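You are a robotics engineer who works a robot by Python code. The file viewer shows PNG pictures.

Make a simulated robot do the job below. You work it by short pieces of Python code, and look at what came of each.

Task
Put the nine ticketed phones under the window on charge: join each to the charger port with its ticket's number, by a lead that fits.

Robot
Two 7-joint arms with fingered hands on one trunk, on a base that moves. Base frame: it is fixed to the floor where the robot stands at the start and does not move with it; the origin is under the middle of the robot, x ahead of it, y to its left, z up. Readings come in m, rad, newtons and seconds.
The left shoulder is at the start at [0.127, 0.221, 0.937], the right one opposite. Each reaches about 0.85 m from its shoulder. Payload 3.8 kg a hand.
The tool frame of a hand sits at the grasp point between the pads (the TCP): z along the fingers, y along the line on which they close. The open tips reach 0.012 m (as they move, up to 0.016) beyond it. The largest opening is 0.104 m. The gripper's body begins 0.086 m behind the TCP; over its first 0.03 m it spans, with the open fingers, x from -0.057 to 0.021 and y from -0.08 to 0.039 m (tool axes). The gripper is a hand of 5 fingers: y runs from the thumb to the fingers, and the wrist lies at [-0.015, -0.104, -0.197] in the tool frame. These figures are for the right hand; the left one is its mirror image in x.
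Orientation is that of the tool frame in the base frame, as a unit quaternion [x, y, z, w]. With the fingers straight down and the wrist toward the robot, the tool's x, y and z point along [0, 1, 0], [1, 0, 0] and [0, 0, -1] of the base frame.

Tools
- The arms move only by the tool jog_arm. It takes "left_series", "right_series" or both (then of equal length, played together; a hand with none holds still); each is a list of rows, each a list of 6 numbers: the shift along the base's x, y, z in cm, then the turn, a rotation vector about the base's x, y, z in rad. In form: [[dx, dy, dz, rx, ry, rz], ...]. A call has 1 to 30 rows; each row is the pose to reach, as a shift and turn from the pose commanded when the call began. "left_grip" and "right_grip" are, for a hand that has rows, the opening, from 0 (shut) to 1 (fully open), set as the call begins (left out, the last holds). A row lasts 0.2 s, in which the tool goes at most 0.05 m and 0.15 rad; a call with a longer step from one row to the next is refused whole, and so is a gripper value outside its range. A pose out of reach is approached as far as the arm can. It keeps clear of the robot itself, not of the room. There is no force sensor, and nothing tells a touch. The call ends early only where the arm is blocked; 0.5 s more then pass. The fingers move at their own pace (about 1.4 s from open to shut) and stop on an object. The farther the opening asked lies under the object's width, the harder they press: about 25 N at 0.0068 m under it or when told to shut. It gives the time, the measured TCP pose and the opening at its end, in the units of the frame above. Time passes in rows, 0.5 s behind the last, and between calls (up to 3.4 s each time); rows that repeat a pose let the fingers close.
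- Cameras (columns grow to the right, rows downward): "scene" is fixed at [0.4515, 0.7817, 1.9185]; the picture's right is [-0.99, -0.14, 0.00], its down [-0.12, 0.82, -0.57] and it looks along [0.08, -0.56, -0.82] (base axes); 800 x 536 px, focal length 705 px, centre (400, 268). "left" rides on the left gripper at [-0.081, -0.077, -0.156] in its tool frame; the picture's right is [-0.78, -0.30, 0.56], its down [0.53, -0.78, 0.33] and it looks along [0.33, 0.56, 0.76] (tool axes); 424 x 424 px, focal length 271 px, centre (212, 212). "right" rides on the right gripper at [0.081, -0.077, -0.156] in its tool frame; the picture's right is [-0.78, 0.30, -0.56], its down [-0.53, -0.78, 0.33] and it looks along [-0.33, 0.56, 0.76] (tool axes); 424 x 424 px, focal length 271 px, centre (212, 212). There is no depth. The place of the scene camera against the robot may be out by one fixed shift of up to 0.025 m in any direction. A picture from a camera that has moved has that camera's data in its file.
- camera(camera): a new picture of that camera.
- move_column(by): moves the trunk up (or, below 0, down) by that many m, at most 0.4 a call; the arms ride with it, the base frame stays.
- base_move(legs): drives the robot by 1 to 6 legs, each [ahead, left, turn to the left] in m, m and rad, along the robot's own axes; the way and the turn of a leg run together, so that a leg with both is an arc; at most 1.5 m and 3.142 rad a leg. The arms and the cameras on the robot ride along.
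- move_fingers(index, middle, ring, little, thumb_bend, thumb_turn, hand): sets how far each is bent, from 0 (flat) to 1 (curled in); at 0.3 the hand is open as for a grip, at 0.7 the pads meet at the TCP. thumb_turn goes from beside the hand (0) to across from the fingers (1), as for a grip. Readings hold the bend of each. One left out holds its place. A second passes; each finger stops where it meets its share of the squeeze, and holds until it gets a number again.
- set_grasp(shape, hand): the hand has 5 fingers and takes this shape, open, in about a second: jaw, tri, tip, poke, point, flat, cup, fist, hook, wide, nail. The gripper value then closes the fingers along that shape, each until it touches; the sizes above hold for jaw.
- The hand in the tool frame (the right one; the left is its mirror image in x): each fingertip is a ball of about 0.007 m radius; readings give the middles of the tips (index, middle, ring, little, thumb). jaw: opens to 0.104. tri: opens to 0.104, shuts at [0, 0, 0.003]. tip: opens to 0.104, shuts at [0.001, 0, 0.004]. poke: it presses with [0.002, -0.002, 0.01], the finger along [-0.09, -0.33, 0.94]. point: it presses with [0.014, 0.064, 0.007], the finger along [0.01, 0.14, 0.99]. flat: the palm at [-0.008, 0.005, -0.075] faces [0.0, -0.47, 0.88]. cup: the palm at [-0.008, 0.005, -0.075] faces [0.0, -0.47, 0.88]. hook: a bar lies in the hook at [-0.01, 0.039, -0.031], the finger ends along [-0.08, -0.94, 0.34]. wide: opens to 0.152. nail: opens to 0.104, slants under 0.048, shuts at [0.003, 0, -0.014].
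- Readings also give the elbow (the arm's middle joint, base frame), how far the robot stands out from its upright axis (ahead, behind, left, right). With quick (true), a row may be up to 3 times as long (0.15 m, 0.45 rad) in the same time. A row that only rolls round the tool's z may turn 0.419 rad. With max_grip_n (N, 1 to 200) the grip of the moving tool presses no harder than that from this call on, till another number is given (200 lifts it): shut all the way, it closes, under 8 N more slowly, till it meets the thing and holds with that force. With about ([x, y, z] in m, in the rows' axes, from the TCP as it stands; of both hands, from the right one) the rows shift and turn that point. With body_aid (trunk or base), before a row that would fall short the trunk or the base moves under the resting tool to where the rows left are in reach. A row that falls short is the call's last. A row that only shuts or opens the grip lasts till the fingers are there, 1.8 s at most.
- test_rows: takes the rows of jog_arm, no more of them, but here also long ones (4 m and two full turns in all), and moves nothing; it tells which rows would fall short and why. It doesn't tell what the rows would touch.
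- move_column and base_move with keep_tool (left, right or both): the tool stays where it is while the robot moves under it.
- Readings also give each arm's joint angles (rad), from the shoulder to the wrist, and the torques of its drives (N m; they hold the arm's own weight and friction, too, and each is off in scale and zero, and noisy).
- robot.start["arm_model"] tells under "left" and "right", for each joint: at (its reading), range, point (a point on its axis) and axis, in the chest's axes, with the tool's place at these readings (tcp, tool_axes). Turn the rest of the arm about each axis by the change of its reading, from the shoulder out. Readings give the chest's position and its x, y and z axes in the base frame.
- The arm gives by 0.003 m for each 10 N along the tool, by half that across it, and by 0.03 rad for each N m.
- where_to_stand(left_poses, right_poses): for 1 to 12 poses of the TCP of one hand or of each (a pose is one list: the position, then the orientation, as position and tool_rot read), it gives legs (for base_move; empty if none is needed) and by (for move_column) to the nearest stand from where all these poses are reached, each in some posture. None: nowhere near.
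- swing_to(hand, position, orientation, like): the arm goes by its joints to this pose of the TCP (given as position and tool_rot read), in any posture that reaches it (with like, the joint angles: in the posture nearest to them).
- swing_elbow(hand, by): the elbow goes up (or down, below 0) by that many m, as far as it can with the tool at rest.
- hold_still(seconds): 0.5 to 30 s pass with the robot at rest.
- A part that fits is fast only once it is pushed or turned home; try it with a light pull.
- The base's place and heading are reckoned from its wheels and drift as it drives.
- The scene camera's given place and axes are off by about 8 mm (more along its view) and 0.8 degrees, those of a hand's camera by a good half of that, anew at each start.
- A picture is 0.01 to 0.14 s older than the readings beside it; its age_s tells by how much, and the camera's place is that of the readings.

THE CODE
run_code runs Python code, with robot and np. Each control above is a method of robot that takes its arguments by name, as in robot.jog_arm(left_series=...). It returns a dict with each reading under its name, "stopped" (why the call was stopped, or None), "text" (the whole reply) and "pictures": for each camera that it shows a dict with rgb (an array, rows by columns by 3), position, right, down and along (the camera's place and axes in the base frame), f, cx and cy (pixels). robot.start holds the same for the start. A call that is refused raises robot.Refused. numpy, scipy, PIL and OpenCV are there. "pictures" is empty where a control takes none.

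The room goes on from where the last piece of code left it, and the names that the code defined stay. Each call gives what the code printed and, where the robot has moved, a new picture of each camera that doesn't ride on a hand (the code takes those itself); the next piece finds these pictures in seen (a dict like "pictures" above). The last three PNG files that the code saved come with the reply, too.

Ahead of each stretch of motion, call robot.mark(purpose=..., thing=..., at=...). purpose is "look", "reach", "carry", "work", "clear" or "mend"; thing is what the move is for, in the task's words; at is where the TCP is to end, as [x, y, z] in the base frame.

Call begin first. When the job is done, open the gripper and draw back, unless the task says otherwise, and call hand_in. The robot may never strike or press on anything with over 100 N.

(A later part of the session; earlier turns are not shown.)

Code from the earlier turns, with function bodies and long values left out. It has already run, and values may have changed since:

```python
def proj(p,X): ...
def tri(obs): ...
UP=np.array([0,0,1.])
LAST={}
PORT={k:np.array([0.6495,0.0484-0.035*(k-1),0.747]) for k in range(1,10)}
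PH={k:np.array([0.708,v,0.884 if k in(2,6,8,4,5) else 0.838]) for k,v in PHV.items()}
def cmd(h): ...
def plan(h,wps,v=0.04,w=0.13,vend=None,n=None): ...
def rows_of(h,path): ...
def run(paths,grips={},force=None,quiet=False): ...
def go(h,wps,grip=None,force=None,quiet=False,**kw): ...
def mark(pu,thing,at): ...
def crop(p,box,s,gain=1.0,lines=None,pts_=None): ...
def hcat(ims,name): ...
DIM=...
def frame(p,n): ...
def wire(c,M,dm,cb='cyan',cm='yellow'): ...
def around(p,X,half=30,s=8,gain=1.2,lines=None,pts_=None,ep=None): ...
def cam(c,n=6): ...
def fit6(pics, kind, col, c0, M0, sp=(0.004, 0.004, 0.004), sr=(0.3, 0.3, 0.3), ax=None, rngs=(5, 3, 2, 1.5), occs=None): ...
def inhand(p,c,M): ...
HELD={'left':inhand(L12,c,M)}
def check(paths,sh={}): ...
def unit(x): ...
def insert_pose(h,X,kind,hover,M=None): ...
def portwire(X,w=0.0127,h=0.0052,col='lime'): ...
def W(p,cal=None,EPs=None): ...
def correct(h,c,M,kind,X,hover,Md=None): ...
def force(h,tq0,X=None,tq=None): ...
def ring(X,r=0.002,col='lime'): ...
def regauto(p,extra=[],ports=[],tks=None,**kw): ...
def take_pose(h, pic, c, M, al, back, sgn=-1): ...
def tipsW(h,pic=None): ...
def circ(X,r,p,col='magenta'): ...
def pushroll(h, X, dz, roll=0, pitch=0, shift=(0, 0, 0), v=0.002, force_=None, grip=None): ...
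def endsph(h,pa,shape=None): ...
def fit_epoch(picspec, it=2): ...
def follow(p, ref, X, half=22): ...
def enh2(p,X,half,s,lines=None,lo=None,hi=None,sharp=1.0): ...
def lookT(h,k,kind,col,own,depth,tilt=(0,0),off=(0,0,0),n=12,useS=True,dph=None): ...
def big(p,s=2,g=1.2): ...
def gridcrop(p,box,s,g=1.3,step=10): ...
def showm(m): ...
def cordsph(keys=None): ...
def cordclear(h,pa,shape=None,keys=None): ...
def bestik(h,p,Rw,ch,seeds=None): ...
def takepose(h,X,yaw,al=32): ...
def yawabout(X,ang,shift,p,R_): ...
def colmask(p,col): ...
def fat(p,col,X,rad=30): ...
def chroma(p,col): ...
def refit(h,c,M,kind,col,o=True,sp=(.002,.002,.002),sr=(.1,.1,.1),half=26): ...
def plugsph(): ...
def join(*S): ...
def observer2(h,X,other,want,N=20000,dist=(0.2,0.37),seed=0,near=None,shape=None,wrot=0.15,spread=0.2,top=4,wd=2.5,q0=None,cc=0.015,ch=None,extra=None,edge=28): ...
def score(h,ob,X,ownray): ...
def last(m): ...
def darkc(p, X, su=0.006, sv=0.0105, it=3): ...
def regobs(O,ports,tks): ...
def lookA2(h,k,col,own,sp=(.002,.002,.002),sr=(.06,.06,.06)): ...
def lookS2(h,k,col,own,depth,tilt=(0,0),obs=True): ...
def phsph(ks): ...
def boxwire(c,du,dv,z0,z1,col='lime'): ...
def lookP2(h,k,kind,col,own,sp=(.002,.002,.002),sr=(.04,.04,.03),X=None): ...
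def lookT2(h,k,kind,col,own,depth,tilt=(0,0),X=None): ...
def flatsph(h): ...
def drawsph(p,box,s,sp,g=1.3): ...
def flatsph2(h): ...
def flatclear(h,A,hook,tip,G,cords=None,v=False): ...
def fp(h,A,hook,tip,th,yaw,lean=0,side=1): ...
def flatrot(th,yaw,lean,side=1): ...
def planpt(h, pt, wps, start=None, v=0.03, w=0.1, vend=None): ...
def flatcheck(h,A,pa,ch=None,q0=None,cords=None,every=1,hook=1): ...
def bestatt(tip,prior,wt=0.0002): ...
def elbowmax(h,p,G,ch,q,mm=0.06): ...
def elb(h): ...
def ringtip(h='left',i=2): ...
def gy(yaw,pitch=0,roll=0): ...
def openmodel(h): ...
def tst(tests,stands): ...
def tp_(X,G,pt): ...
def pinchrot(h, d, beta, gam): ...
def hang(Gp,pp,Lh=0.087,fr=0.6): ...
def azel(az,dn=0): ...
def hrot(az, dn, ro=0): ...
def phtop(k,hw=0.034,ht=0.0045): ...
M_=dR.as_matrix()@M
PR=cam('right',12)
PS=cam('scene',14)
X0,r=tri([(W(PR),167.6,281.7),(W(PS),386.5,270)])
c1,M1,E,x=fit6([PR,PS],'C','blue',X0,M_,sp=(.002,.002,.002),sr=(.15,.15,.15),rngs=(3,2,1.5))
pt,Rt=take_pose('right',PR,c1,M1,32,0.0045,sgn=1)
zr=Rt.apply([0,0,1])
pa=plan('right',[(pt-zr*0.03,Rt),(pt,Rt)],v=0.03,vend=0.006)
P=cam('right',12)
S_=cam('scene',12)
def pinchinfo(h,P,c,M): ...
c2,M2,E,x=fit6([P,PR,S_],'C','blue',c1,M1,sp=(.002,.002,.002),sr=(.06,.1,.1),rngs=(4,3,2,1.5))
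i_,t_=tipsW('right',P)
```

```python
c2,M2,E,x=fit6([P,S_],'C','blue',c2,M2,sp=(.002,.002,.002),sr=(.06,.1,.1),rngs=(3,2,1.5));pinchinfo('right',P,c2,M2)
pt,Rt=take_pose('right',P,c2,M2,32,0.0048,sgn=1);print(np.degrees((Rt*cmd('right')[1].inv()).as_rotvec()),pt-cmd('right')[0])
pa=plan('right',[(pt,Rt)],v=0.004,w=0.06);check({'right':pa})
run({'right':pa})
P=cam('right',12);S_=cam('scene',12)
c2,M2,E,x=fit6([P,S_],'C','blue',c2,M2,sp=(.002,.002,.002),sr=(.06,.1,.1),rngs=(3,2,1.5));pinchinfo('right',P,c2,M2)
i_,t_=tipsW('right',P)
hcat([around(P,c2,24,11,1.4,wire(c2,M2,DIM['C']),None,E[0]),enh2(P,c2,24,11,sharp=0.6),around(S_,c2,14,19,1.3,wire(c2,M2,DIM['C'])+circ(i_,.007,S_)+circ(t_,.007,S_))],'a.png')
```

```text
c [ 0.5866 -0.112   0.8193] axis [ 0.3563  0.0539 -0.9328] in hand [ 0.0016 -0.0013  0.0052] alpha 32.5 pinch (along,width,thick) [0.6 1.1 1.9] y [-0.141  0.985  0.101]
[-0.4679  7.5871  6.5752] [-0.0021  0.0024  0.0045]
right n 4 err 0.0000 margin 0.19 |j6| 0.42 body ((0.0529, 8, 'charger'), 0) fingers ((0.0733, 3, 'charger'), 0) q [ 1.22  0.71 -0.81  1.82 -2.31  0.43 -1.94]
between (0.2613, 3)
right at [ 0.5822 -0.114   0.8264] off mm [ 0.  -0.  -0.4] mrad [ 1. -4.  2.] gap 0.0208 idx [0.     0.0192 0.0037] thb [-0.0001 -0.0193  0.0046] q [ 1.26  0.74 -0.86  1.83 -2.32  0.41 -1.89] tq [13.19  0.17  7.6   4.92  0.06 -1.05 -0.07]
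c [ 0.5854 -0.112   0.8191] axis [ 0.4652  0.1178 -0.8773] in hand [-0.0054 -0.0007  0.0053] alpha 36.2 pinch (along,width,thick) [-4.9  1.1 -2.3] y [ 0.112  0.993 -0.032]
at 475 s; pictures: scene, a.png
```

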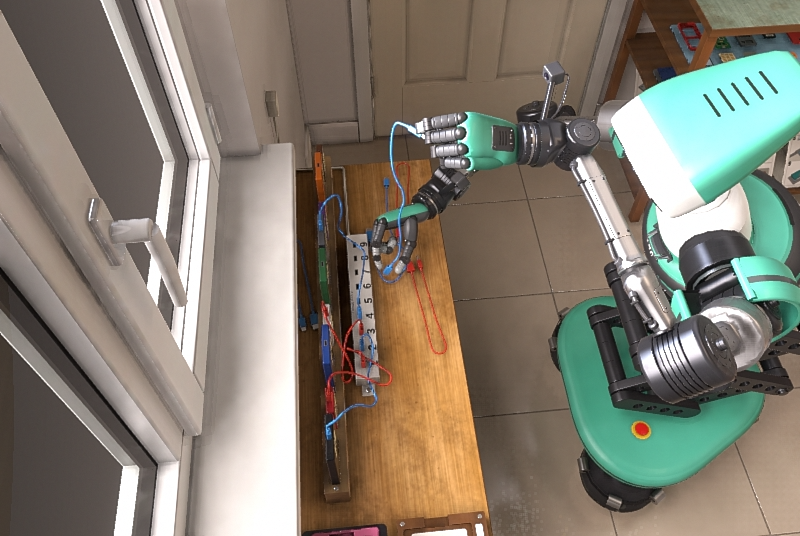

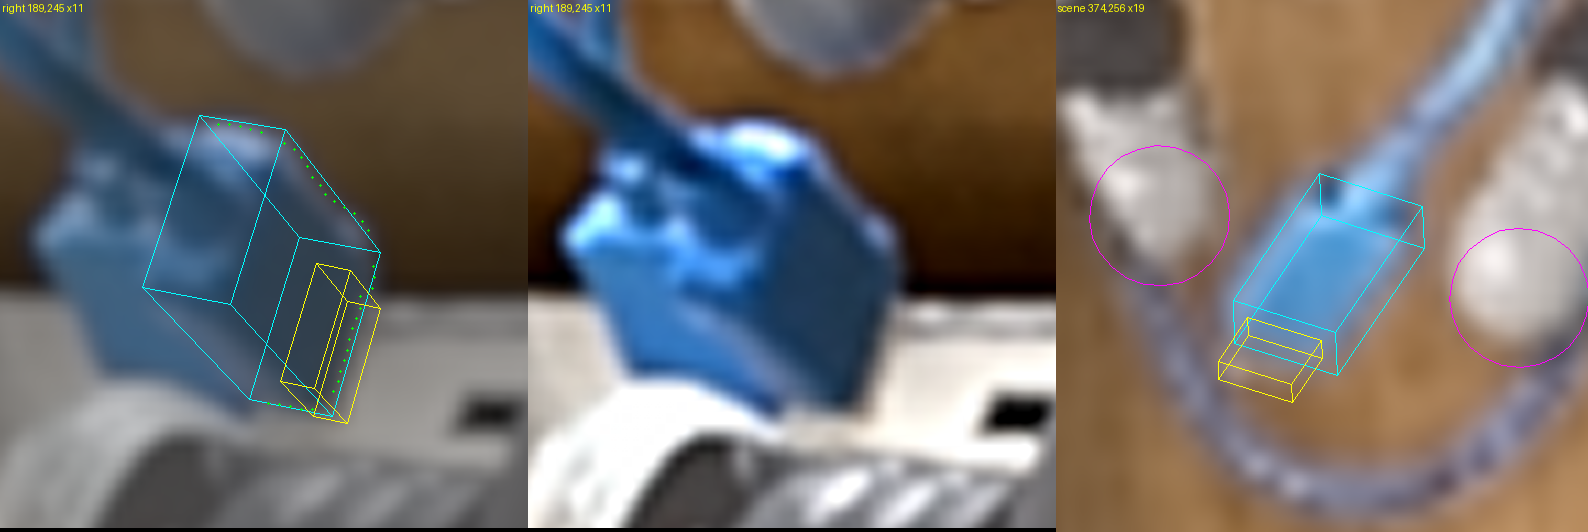

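```python
t,Rt=cmd('right')
run({'right':[(t+M2[:,2]*0.0013,Rt)]*3},{'right':0},force=7)
P=cam('right',12);S_=cam('scene',12)
c3,M3,E,x=fit6([P,S_],'C','blue',c2,M2,sp=(.002,.002,.002),sr=(.06,.08,.08),rngs=(3,2,1.5));pinchinfo('right',P,c3,M3)
hcat([around(P,c3,24,11,1.4,wire(c3,M3,DIM['C']),None,E[0]),enh2(P,c3,24,11,sharp=0.6),around(S_,c3,14,19,1.3,wire(c3,M3,DIM['C']))],'a.png')
```

```text
right at [ 0.5821 -0.1162  0.8275] off mm [ 0.  -0.9  0.9] mrad [ 1. -4.  2.] gap 0.0065 idx [0.0006 0.0123 0.0043] thb [ 0.0001 -0.011   0.0032] q [ 1.26  0.74 -0.86  1.83 -2.32  0.41 -1.89] tq [12.6   0.5   7.72  5.18 -0.04 -0.96 -0.01]
c [ 0.5864 -0.1126  0.8192] axis [ 0.4372  0.0777 -0.896 ] in hand [-0.0056  0.0006  0.0068] alpha 33.9 pinch (along,width,thick) [-6.6  0.6 -0.8] y [ 0.083  0.996 -0.042]
at 476 s; pictures: scene, a.png
```

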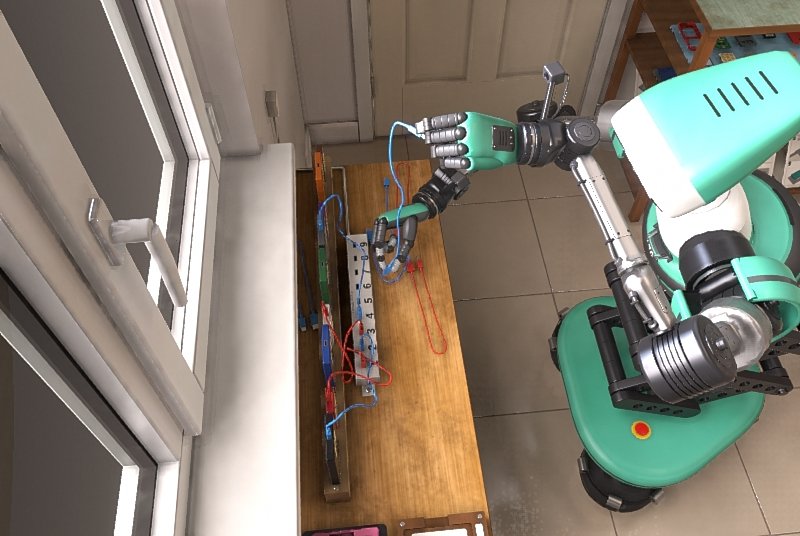

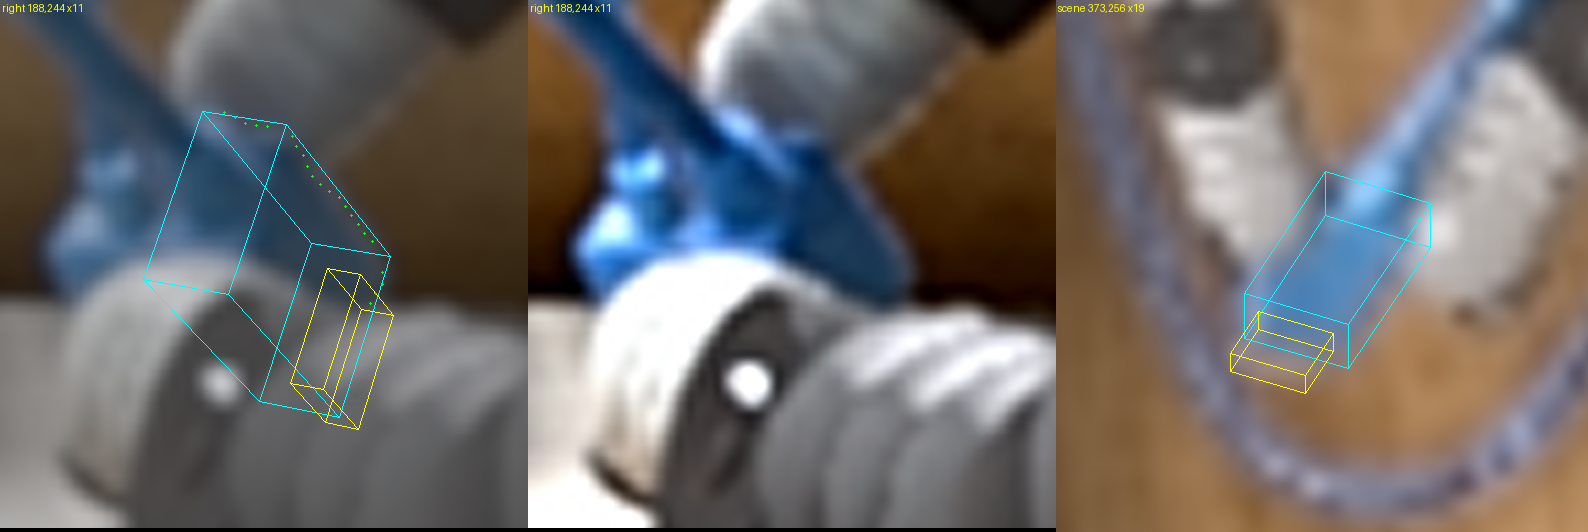

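```python
ct,Mt=inhand(P,c3,M3);HELD['right']=(np.array([-0.005,0.0005,0.0062]),frame([-0.84,0.02,0.54],[-0.54,0.0,-0.84]))
ph,Rh=insert_pose('right',PH[5],'C',0.012);t,Rt=cmd('right')
paR=plan('right',[takepose('right',(0.565,-0.15,0.845),78,38),takepose('right',(0.57,-0.25,0.90),45,42),takepose('right',(0.63,-0.33,0.94),12,36),(ph+np.array([-0.012,0,0.014]),Rh),(ph,Rh)],vend=0.012)
check({'right':paR});cordclear('right',paR)
oth=endsph('right',paR)
ob=observer2('left',PH[5]+UP*0.004,oth,unit([-0.62,0.72,0.31]),shape=('nail',0.012),N=16000,dist=(0.28,0.37),spread=0.08,near=(np.array([0.54,-0.18,0.87]),hrot(-88,25)),q0=[2.2,0.8,-1.45,1.8,-1.74,0.92,-1.33],cc=0.04,top=5,wrot=0.3)
```

```text
right n 17 err 0.0000 margin 0.28 |j6| 0.49 body ((0.0318, 7, 'ph5'), 16) fingers ((0.0267, 0, 'ph5'), 16) q [ 2.22  0.55 -1.65  1.36 -2.51  1.56 -0.44]
between (0.1661, 14)
cords right (0.019, 0, 7, [0.626, -0.156, 0.822])
cost 0.92 D 0.30 tcp [ 0.538 -0.225  0.823] z [-0.19 -0.81 -0.56] y [ 0.97 -0.08 -0.22] turn 18 cam [ 0.504 -0.14   0.993] px [296.  43.] q [ 1.94  0.49 -1.46  1.59 -1.74  0.7  -1.63] cordlos 0.059
cost 0.92 D 0.28 tcp [ 0.539 -0.232  0.798] z [-0.12 -0.87 -0.47] y [ 0.92  0.09 -0.39] turn 24 cam [ 0.518 -0.141  0.966] px [379.  34.] q [ 1.91  0.47 -1.5   1.62 -1.89  0.71 -1.24] cordlos 0.053
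cost 0.93 D 0.31 tcp [ 0.534 -0.264  0.83 ] z [-0.12 -0.92 -0.38] y [ 0.99 -0.07 -0.13] turn 10 cam [ 0.484 -0.146  0.974] px [255.  73.] q [ 1.83  0.46 -1.45  1.64 -2.08  0.48 -1.31] cordlos 0.063
cost 0.93 D 0.34 tcp [ 0.545 -0.205  0.845] z [-0.09 -0.89 -0.44] y [ 0.99 -0.06 -0.09] turn 8 cam [ 0.487 -0.096  0.994] px [283. 107.] q [ 1.88  0.61 -1.44  1.71 -1.91  0.5  -1.5 ] cordlos 0.051
cost 0.94 D 0.33 tcp [ 0.564 -0.223  0.87 ] z [-0.08 -0.88 -0.46] y [ 0.99 -0.11  0.04] turn 9 cam [ 0.492 -0.113  1.011] px [250. 139.] q [ 1.93  0.53 -1.45  1.6  -1.86  0.45 -1.66] cordlos 0.055
[5464  158 1139 5180 1976] 2083
at 476 s; pictures: none, as the robot has not moved
```

```python
po,Ro=ob[3];p0,R0=cmd('left')
paL=plan('left',[((0.535,-0.085,1.12),hrot(-50,25,35)),((0.535,-0.12,0.98),hrot(-80,27,12)),((0.54,-0.17,0.88),Ro),(po,Ro)],n=20,vend=0.015)
check({'left':paL,'right':paR});cordclear('left',paL)
print([round(float(np.linalg.norm(paL[i][0]-paR[min(i,len(paR)-1)][0])),2) for i in range(len(paL))])
print(robot.test_rows(left_series=rows_of('left',paL),right_series=rows_of('right',paR+[paR[-1]]*(len(paL)-len(paR))))['text'][:200])
```

```text
left n 20 err 0.0000 margin 0.33 |j6| 0.55 body ((0.0863, 8, 'charger'), 19) fingers ((0.103, 2, 'ph4'), 19) q [ 1.81  0.6  -1.36  1.71 -1.93  0.55 -1.54]
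right n 20 err 0.0000 margin 0.28 |j6| 0.49 body ((0.0318, 7, 'ph5'), 16) fingers ((0.0267, 0, 'ph5'), 16) q [ 2.29  0.54 -1.76  1.36 -2.43  1.53 -0.39]
between (0.0783, 19)
cords left (0.0477, 19, 13, [0.626, -0.156, 0.822])
[0.38, 0.36, 0.34, 0.32, 0.3, 0.27, 0.25, 0.23, 0.22, 0.21, 0.21, 0.21, 0.22, 0.23, 0.24, 0.24, 0.23, 0.23, 0.22, 0.22]
every row is in reach
left fingertips at the last pose, as now bent (base frame): [[0.59, -0.061, 0.854], [0.57, -0.017, 0.863], [0.565, -0.005, 0.852], [0.561, 0.005, 0.844], [0.564, -0.064, 0.856]]
at 476 s; pictures: scene
```

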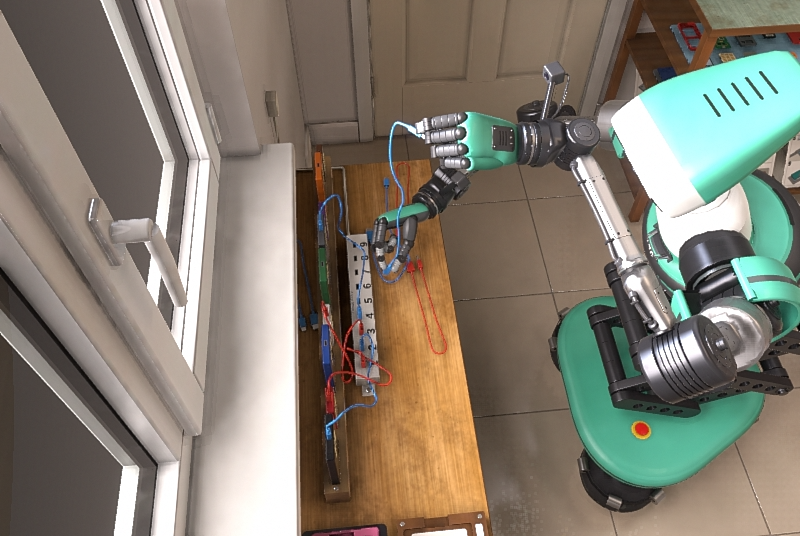

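```python
mark('carry','phone plug to phone 5',ph)
run({'left':paL,'right':paR})
PL=cam('left',12);PR=cam('right',10)
hcat([big(PL,2,1.4),big(PR,2,1.4)],'a.png')
```

```text
left at [ 0.5452 -0.2032  0.8457] off mm [0.6 1.8 0.2] mrad [1. 2. 2.] gap 0.0092 idx [-0.0044  0.0113 -0.013 ] thb [-0.003  -0.0135 -0.0152] q [ 2.1   0.61 -1.7   1.71 -1.87  0.35 -1.38] tq [15.14  0.46 10.24 -0.9  -0.39 -0.91  0.04]
right at [ 0.7021 -0.3397  0.9228] off mm [-1.4 -2.3  1.9] mrad [2. 4. 5.] gap 0.0044 idx [0.0007 0.0119 0.0051] thb [-0.0002 -0.01    0.0025] q [ 2.05  0.55 -1.39  1.37 -2.69  1.63 -0.56] tq [15.78 -1.17  7.25  1.69 -0.85 -0.13 -0.04]
at 480 s; pictures: scene, a.png
```

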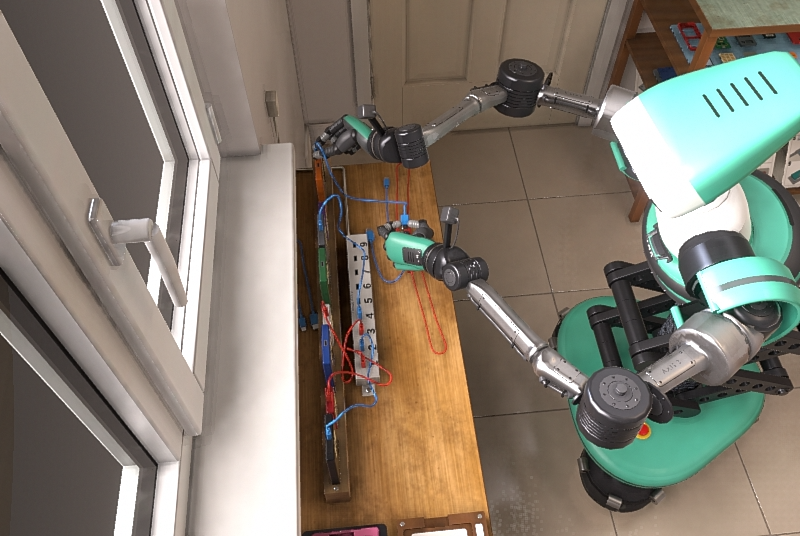

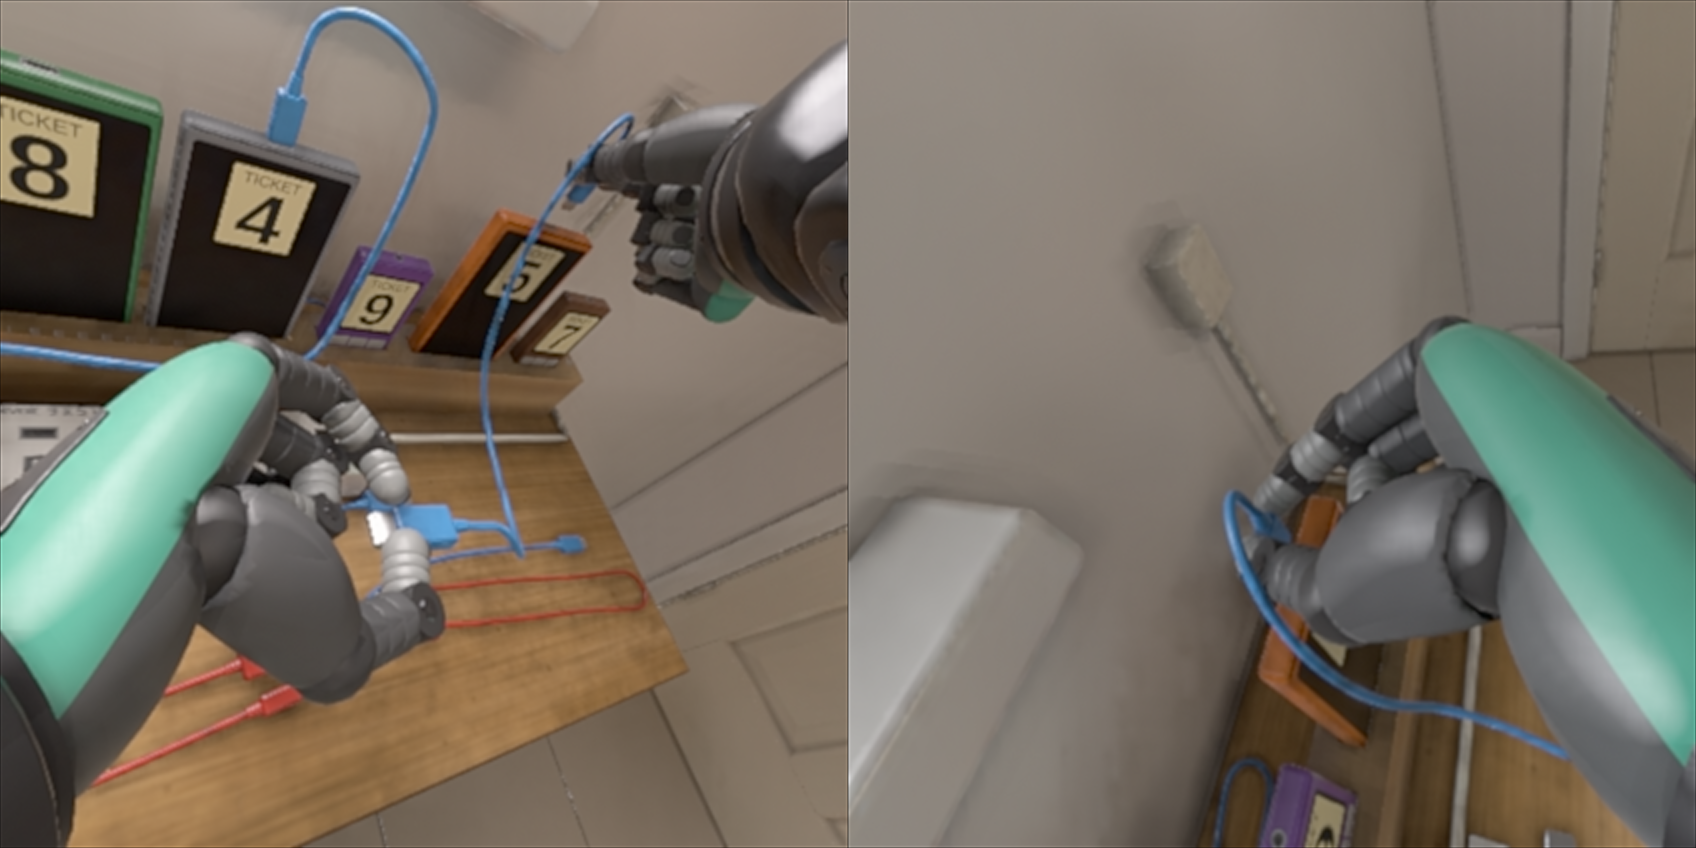

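```python
regobs(PL,[],[8,4,9,7])
OREF={k:PL[k] for k in PL}
c,M,P,O,S_=lookP2('right',5,'C','blue',None)
def topview(P,ks,box,s=4,extra=[]):
    ex=list(extra)
    for k in ks: ex+=(phtop(k)+portwire(PH[k],.0112,.006)) if PH[k][2]>0.86 else (phtop(k,0.0195,0.0045)+ring(PH[k]))
    return crop(P,box,s,1.6,ex)
hcat([topview(P,[5,9],(180,225,280,424),5,wire(c,M,DIM['C'])),crop(P,(180,225,280,424),5,1.6),topview(O,[5,9],(225,80,315,160),9)],'e.png')
```

```text
tickets [4, 9]
reg left [ 0.4  0.3  0.1 -0.2  0.8 -0.2] res px [-0.1  0.1  0.3 -0.1]
in hand [-0.0057  0.0003  0.0077] alpha 33.7 axis [ 0.0156 -0.029  -0.9995] n [-0.9995 -0.0262 -0.0148] tip mm [ 0.9 -1.4 11.9] [22, 26]
at 480 s; pictures: a.png, e.png
```

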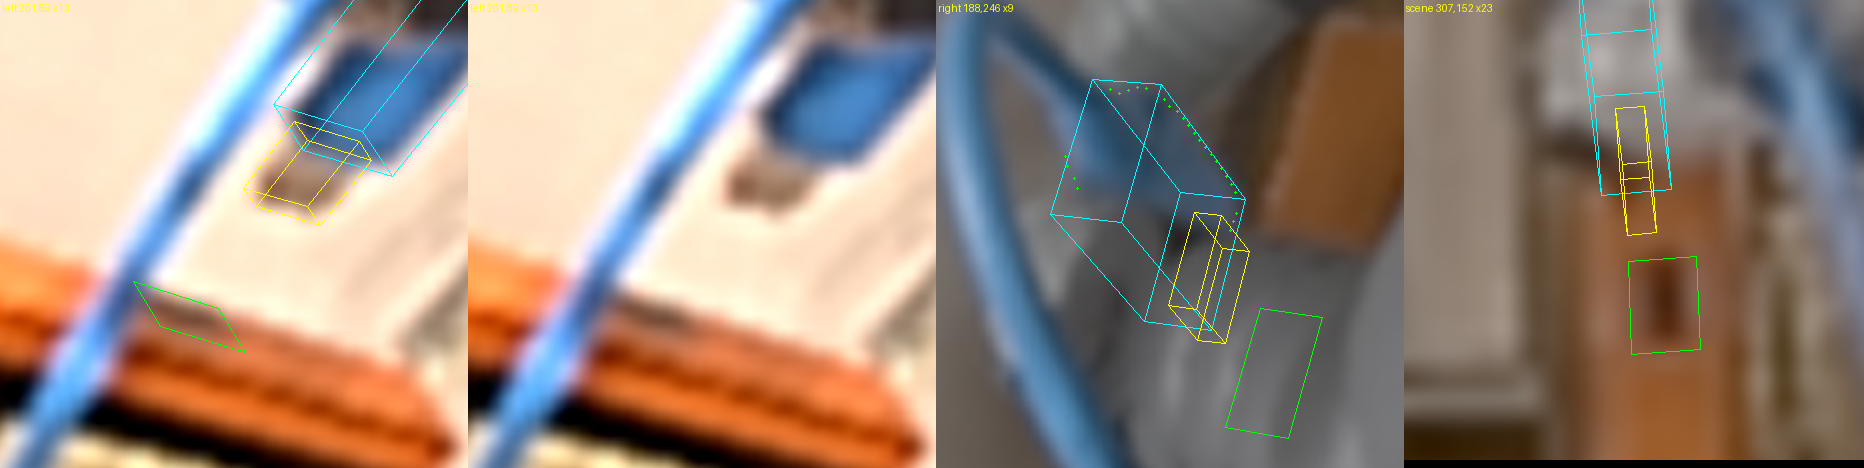

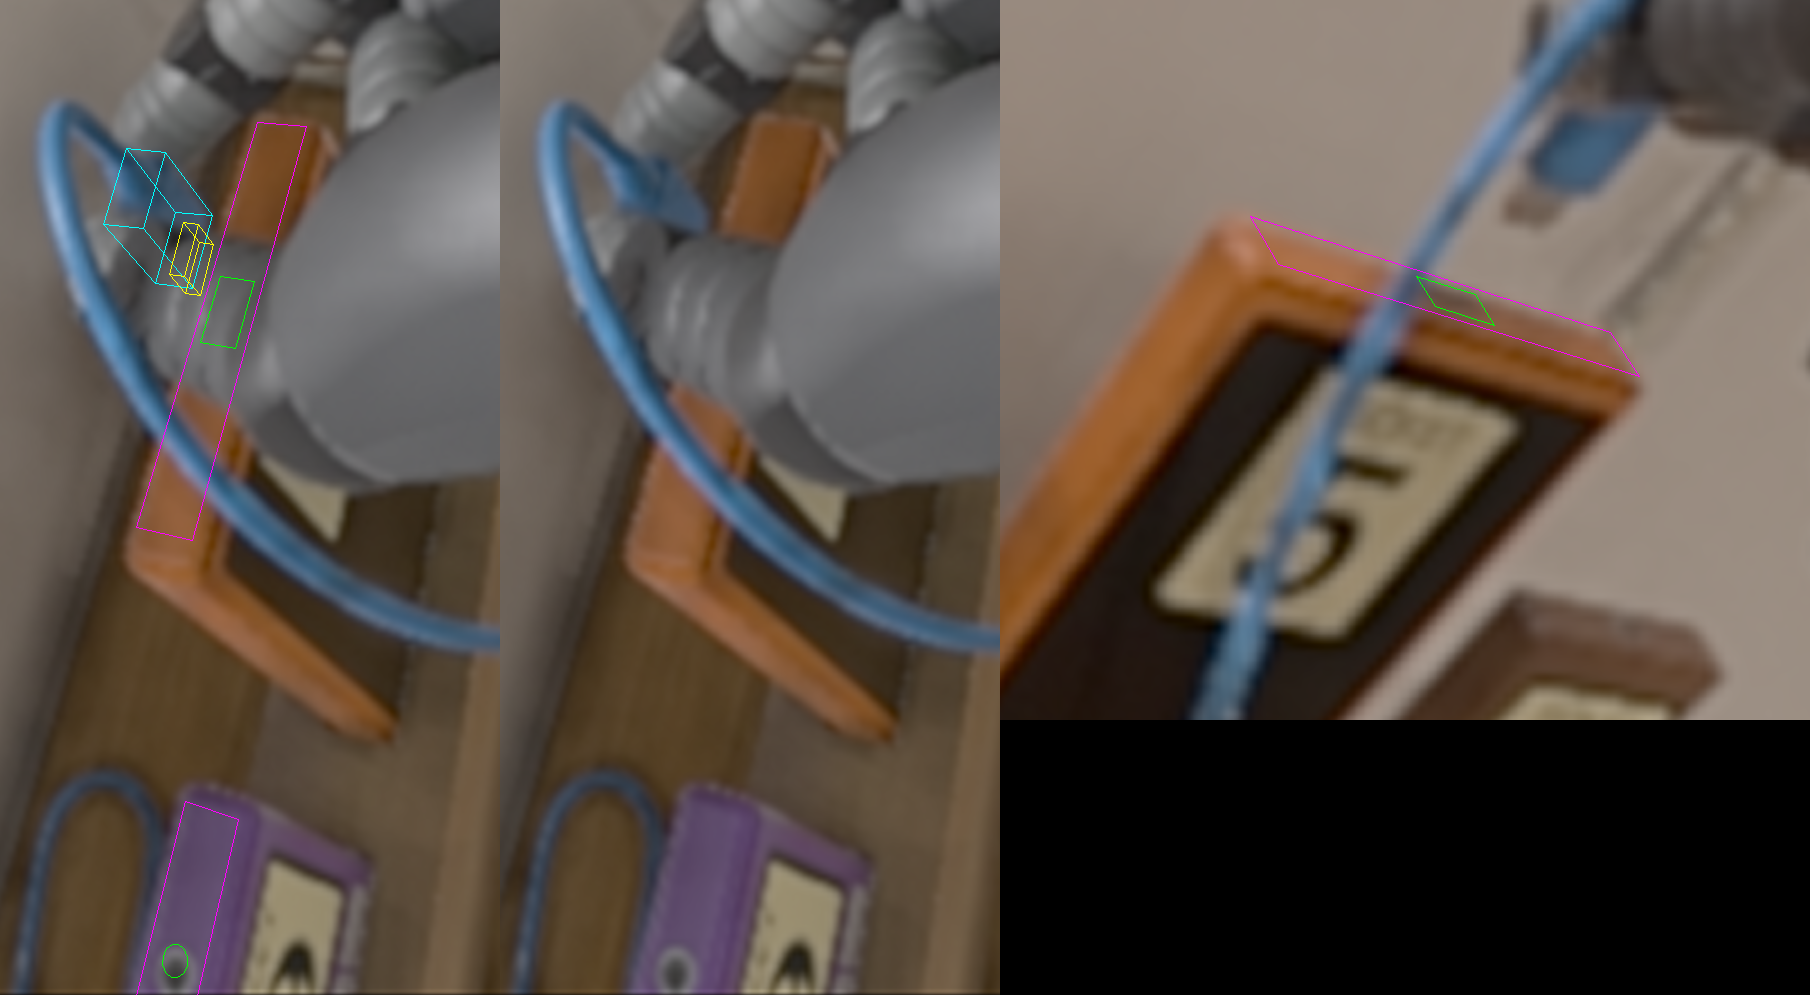

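```python
def phc(p,k): return darkc(p,PH[k],0.003,0.005) if PH[k][2]>0.86 else darkc(p,PH[k],0.003,0.003)
def regobs(O,ports,tks,phs=()): regauto(O,extra=[(PORT[k],darkc(O,PORT[k])) for k in ports]+[(PH[k],phc(O,k)) for k in phs],tks=tks)
print(phc(PL,5),proj(W(PL),PH[5]),phc(P,9),proj(W(P),PH[9]))
regobs(PL,[],[4,9],[5]);OREF={k:PL[k] for k in PL}
regobs(P,[],[],[9])
c,M,P,O,S_=lookP2('right',5,'C','blue',([],[],[9]))
hcat([topview(P,[5,9],(180,225,280,424),4,wire(c,M,DIM['C']))],'e.png')
```

```text
[273.8959 114.7196] [275.108  112.9165] [214.5363 419.8538] [214.5141 416.7162]
tickets [4, 9]
reg left [ 0.4  0.4 -0.6  0.3  2.1 -0.8] res px [ 0.7 -1.4 -0.2  0.4  0.   0.1]
tickets []
reg right [-0.  -1.4  0.7  1.1 -0.   0. ] res px [-0.  -0.1]
in hand [-0.0058  0.0004  0.0079] alpha 33.5 axis [ 0.0127 -0.0331 -0.9994] n [-0.9993 -0.035  -0.0115] tip mm [ 1.3 -3.2 12.2] [23, 27]
at 480 s; pictures: a.png, e.png
```

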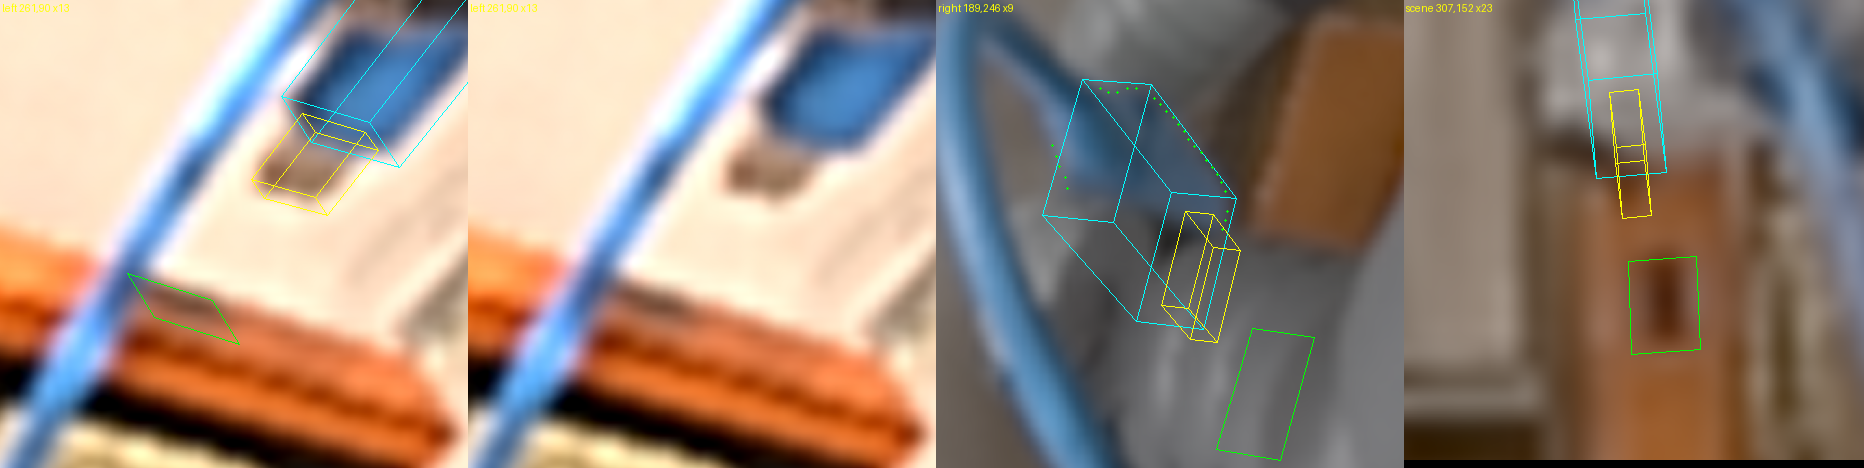

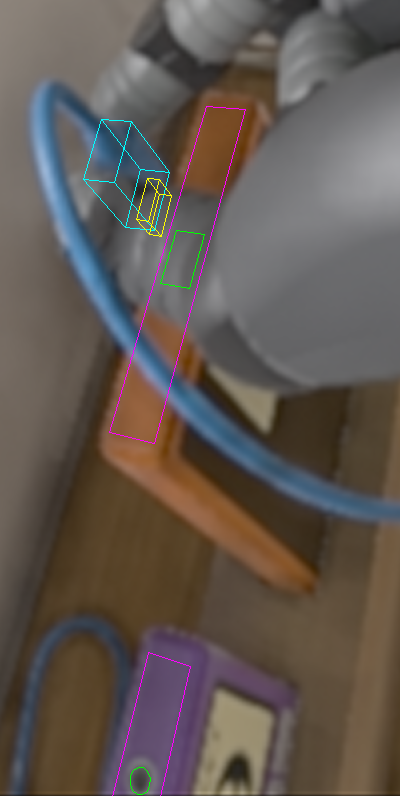

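```python
HELD['right']=inhand(P,c,M);own=([],[],[9])
pt,Rt=correct('right',c,M,'C',PH[5]+np.array([0,0.0004,0]),0.0015)
mark('work','phone plug into phone 5',pt)
run({'right':plan('right',[(pt,Rt)],v=0.005)})
c,M,P,O,S_=lookP2('right',5,'C','blue',own)
hcat([topview(P,[5,9],(180,225,280,424),4,wire(c,M,DIM['C']))],'e.png')
```

```text
right at [ 0.703  -0.335   0.9099] off mm [ 0.3 -0.6 -0.4] mrad [-2.  2.  0.] gap 0.0044 idx [0.0007 0.0119 0.0051] thb [-0.0002 -0.01    0.0025] q [ 2.11  0.53 -1.51  1.34 -2.58  1.62 -0.46] tq [14.98 -1.88  6.76  0.82 -0.52 -0.08 -0.14]
in hand [-0.0051  0.      0.0075] alpha 35.1 axis [ 0.0261  0.0133 -0.9996] n [-0.9996  0.0049 -0.0261] tip mm [1.6 1.2 0.4] [17, 27]
at 481 s; pictures: scene, a.png, e.png
```

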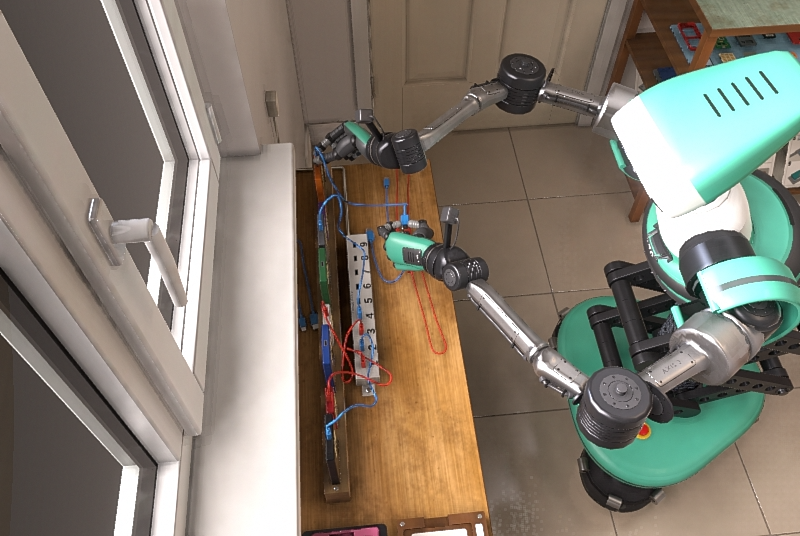

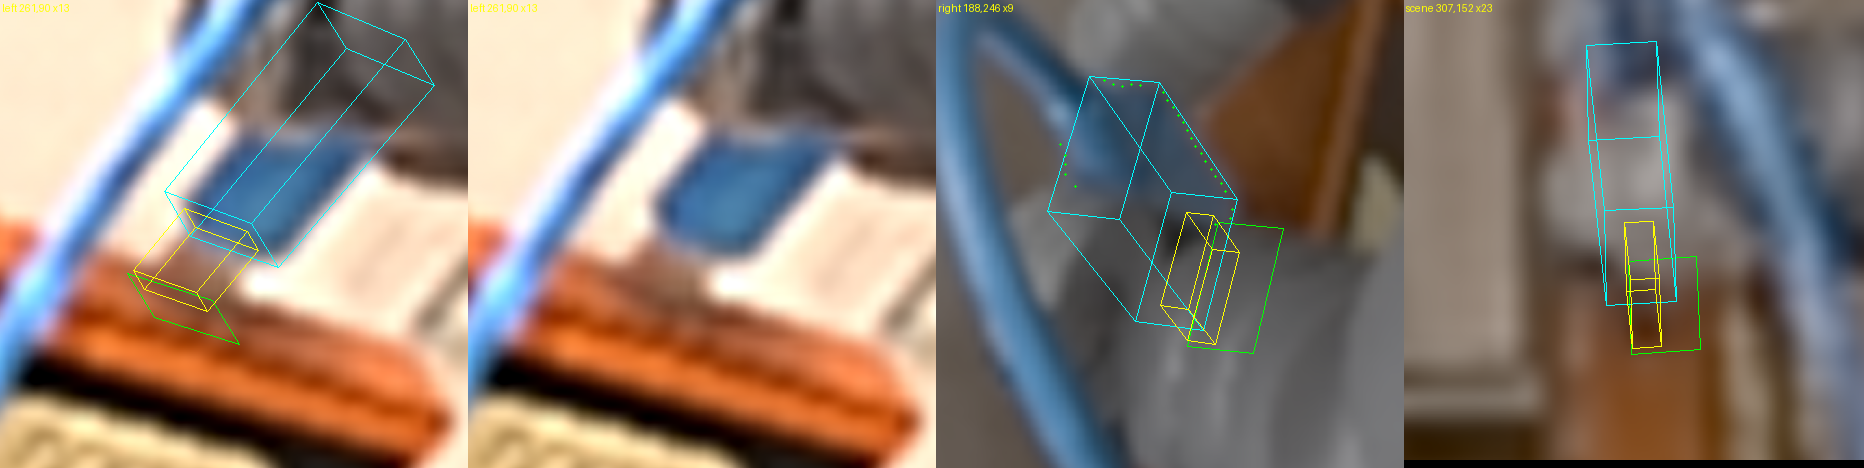

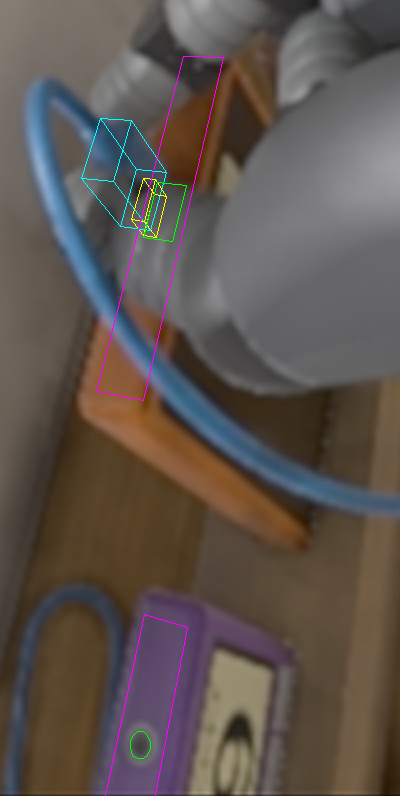

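```python
HELD['right']=inhand(P,c,M);t,Rt=cmd('right')
go('right',[(t+np.array([-0.0017,-0.0005,0.0003]),Rt)],n=1)
c,M,P,O,S_=lookP2('right',5,'C','blue',own)
```

```text
right at [ 0.6997 -0.3364  0.9102] off mm [-1.3 -1.5 -0.4] mrad [-2.  5.  0.] gap 0.0044 idx [0.0007 0.0119 0.0051] thb [-0.0002 -0.01    0.0025] q [ 2.11  0.54 -1.51  1.35 -2.58  1.63 -0.46] tq [14.79 -1.47  6.84  1.29 -0.47  0.04 -0.05]
in hand [-0.0046 -0.0003  0.0071] alpha 36.2 axis [ 0.0437  0.0139 -0.9989] n [-0.999   0.0073 -0.0436] tip mm [-1.1  2.   0.2] [16, 26]
at 482 s; pictures: scene, a.png
```

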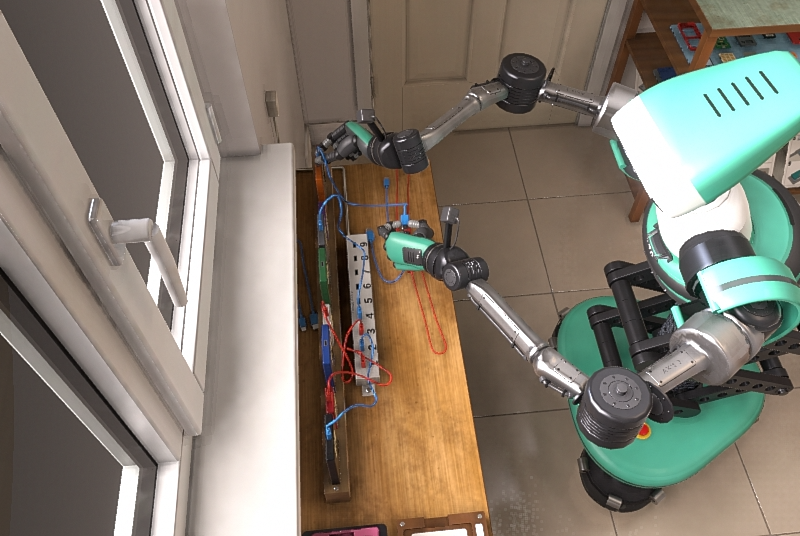

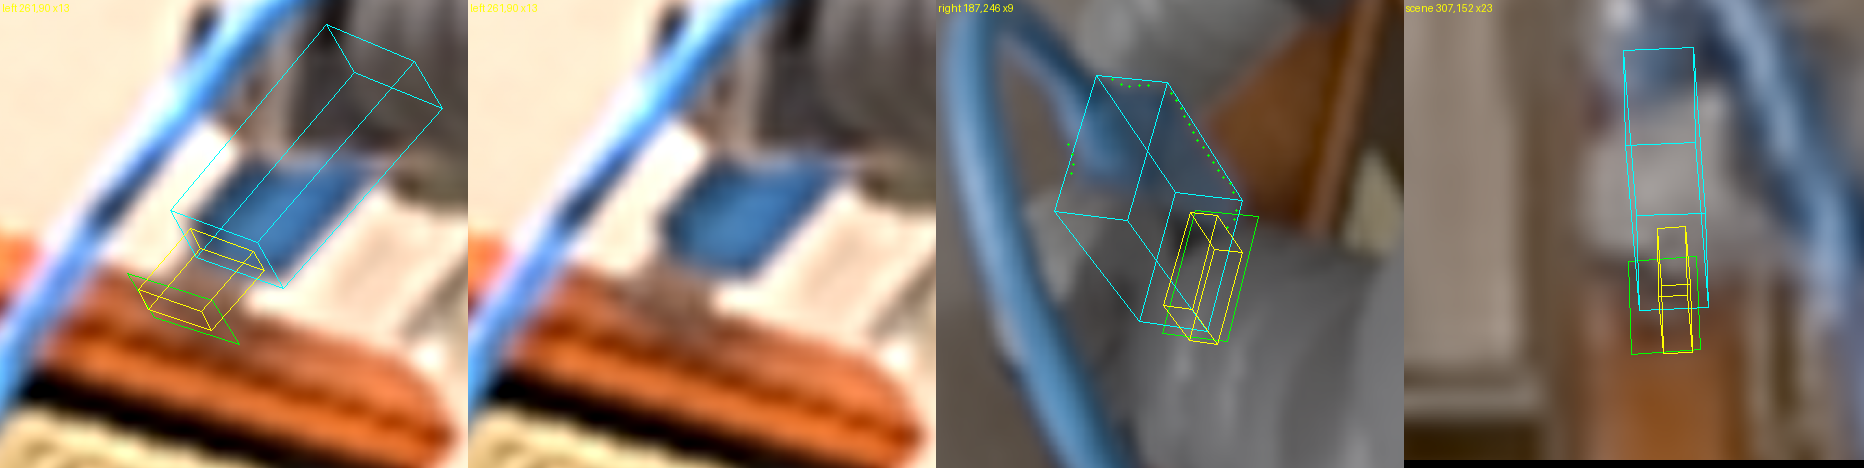

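```python
HELD['right']=inhand(P,c,M);tq0=np.array(LAST['right_joint torques']);t,Rt=cmd('right');t=t+np.array([0.0011,-0.001,0])
run({'right':[(t,Rt),(t-UP*0.0005,Rt),(t-UP*0.002,Rt),(t-UP*0.0035,Rt),(t-UP*0.005,Rt),(t-UP*0.0065,Rt)]})
print(force('right',tq0,PH[5]))
c,M,P,O,S_=lookT2('right',5,'C','blue',own,0.002)
```

```text
right at [ 0.7018 -0.336   0.906 ] off mm [-0.2 -0.1  1.9] mrad [-1. -2.  1.] gap 0.0044 idx [0.0007 0.0119 0.0051] thb [ 0.0024 -0.0109  0.0036] q [ 2.1   0.54 -1.51  1.35 -2.59  1.62 -0.45] tq [11.3  -2.5   4.89  1.49  0.37  0.14 -0.23]
(array([-0.5, -0.7,  5. ]), array([-0.07, -0.57, -0.32,  0.01, -0.19,  0.08, -0.01]))
ticket shift px [-0.83 -0.71]
depth 1.6 top->+v -0.8 top->wall -4.2 yaw 2.8 lat [1.4 0.6] [21, 27]
in hand [-0.003   0.0004  0.0073]
at 484 s; pictures: scene, a.png
```

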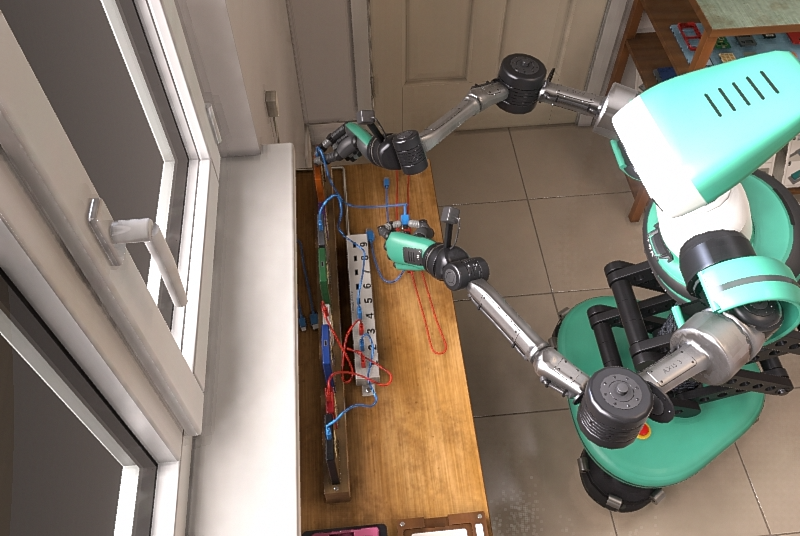

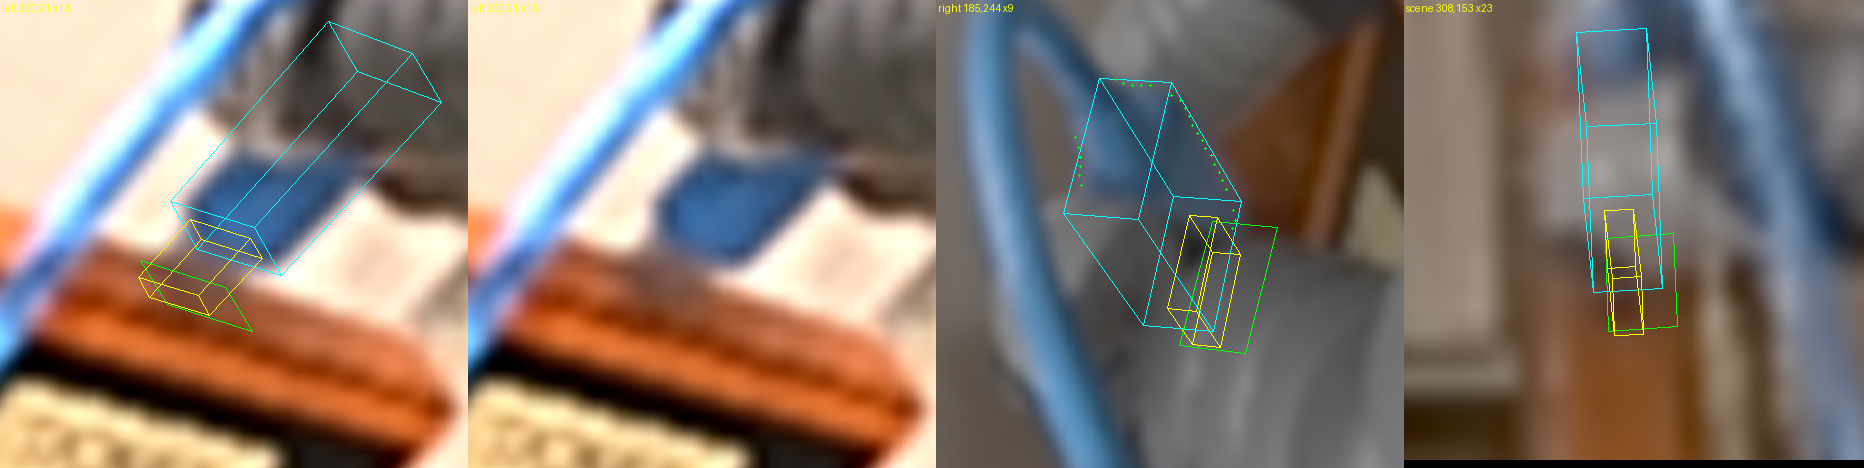

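```python
pushroll('right',PH[5],0.008,roll=0.5,pitch=2.5,shift=(0.001,0.001,0),v=0.002,force_=16,grip=0)
print(force('right',tq0,PH[5]))
c,M,P,O,S_=lookT2('right',5,'C','blue',own,0.005)
```

```text
right at [ 0.703  -0.3352  0.9022] off mm [-0.8 -0.4  6. ] mrad [ -1. -13.   2.] gap 0.005 idx [0.0041 0.0104 0.0053] thb [ 0.003  -0.0086  0.0027] q [ 2.1   0.51 -1.51  1.31 -2.58  1.63 -0.48] tq [ 8.75 -2.32  3.53  0.87  1.36  0.21 -0.51]
(array([-1.1, -0.4,  9.6]), array([ 0.5 , -0.59, -0.24, -0.39, -0.01, -0.01, -0.15]))
ticket shift px [-1.07 -0.76]
depth 3.3 top->+v 1.9 top->wall 4.1 yaw 2.4 lat [0.8 0.6] [10, 32]
in hand [-0.0012  0.0007  0.0057]
at 485 s; pictures: scene, a.png
```

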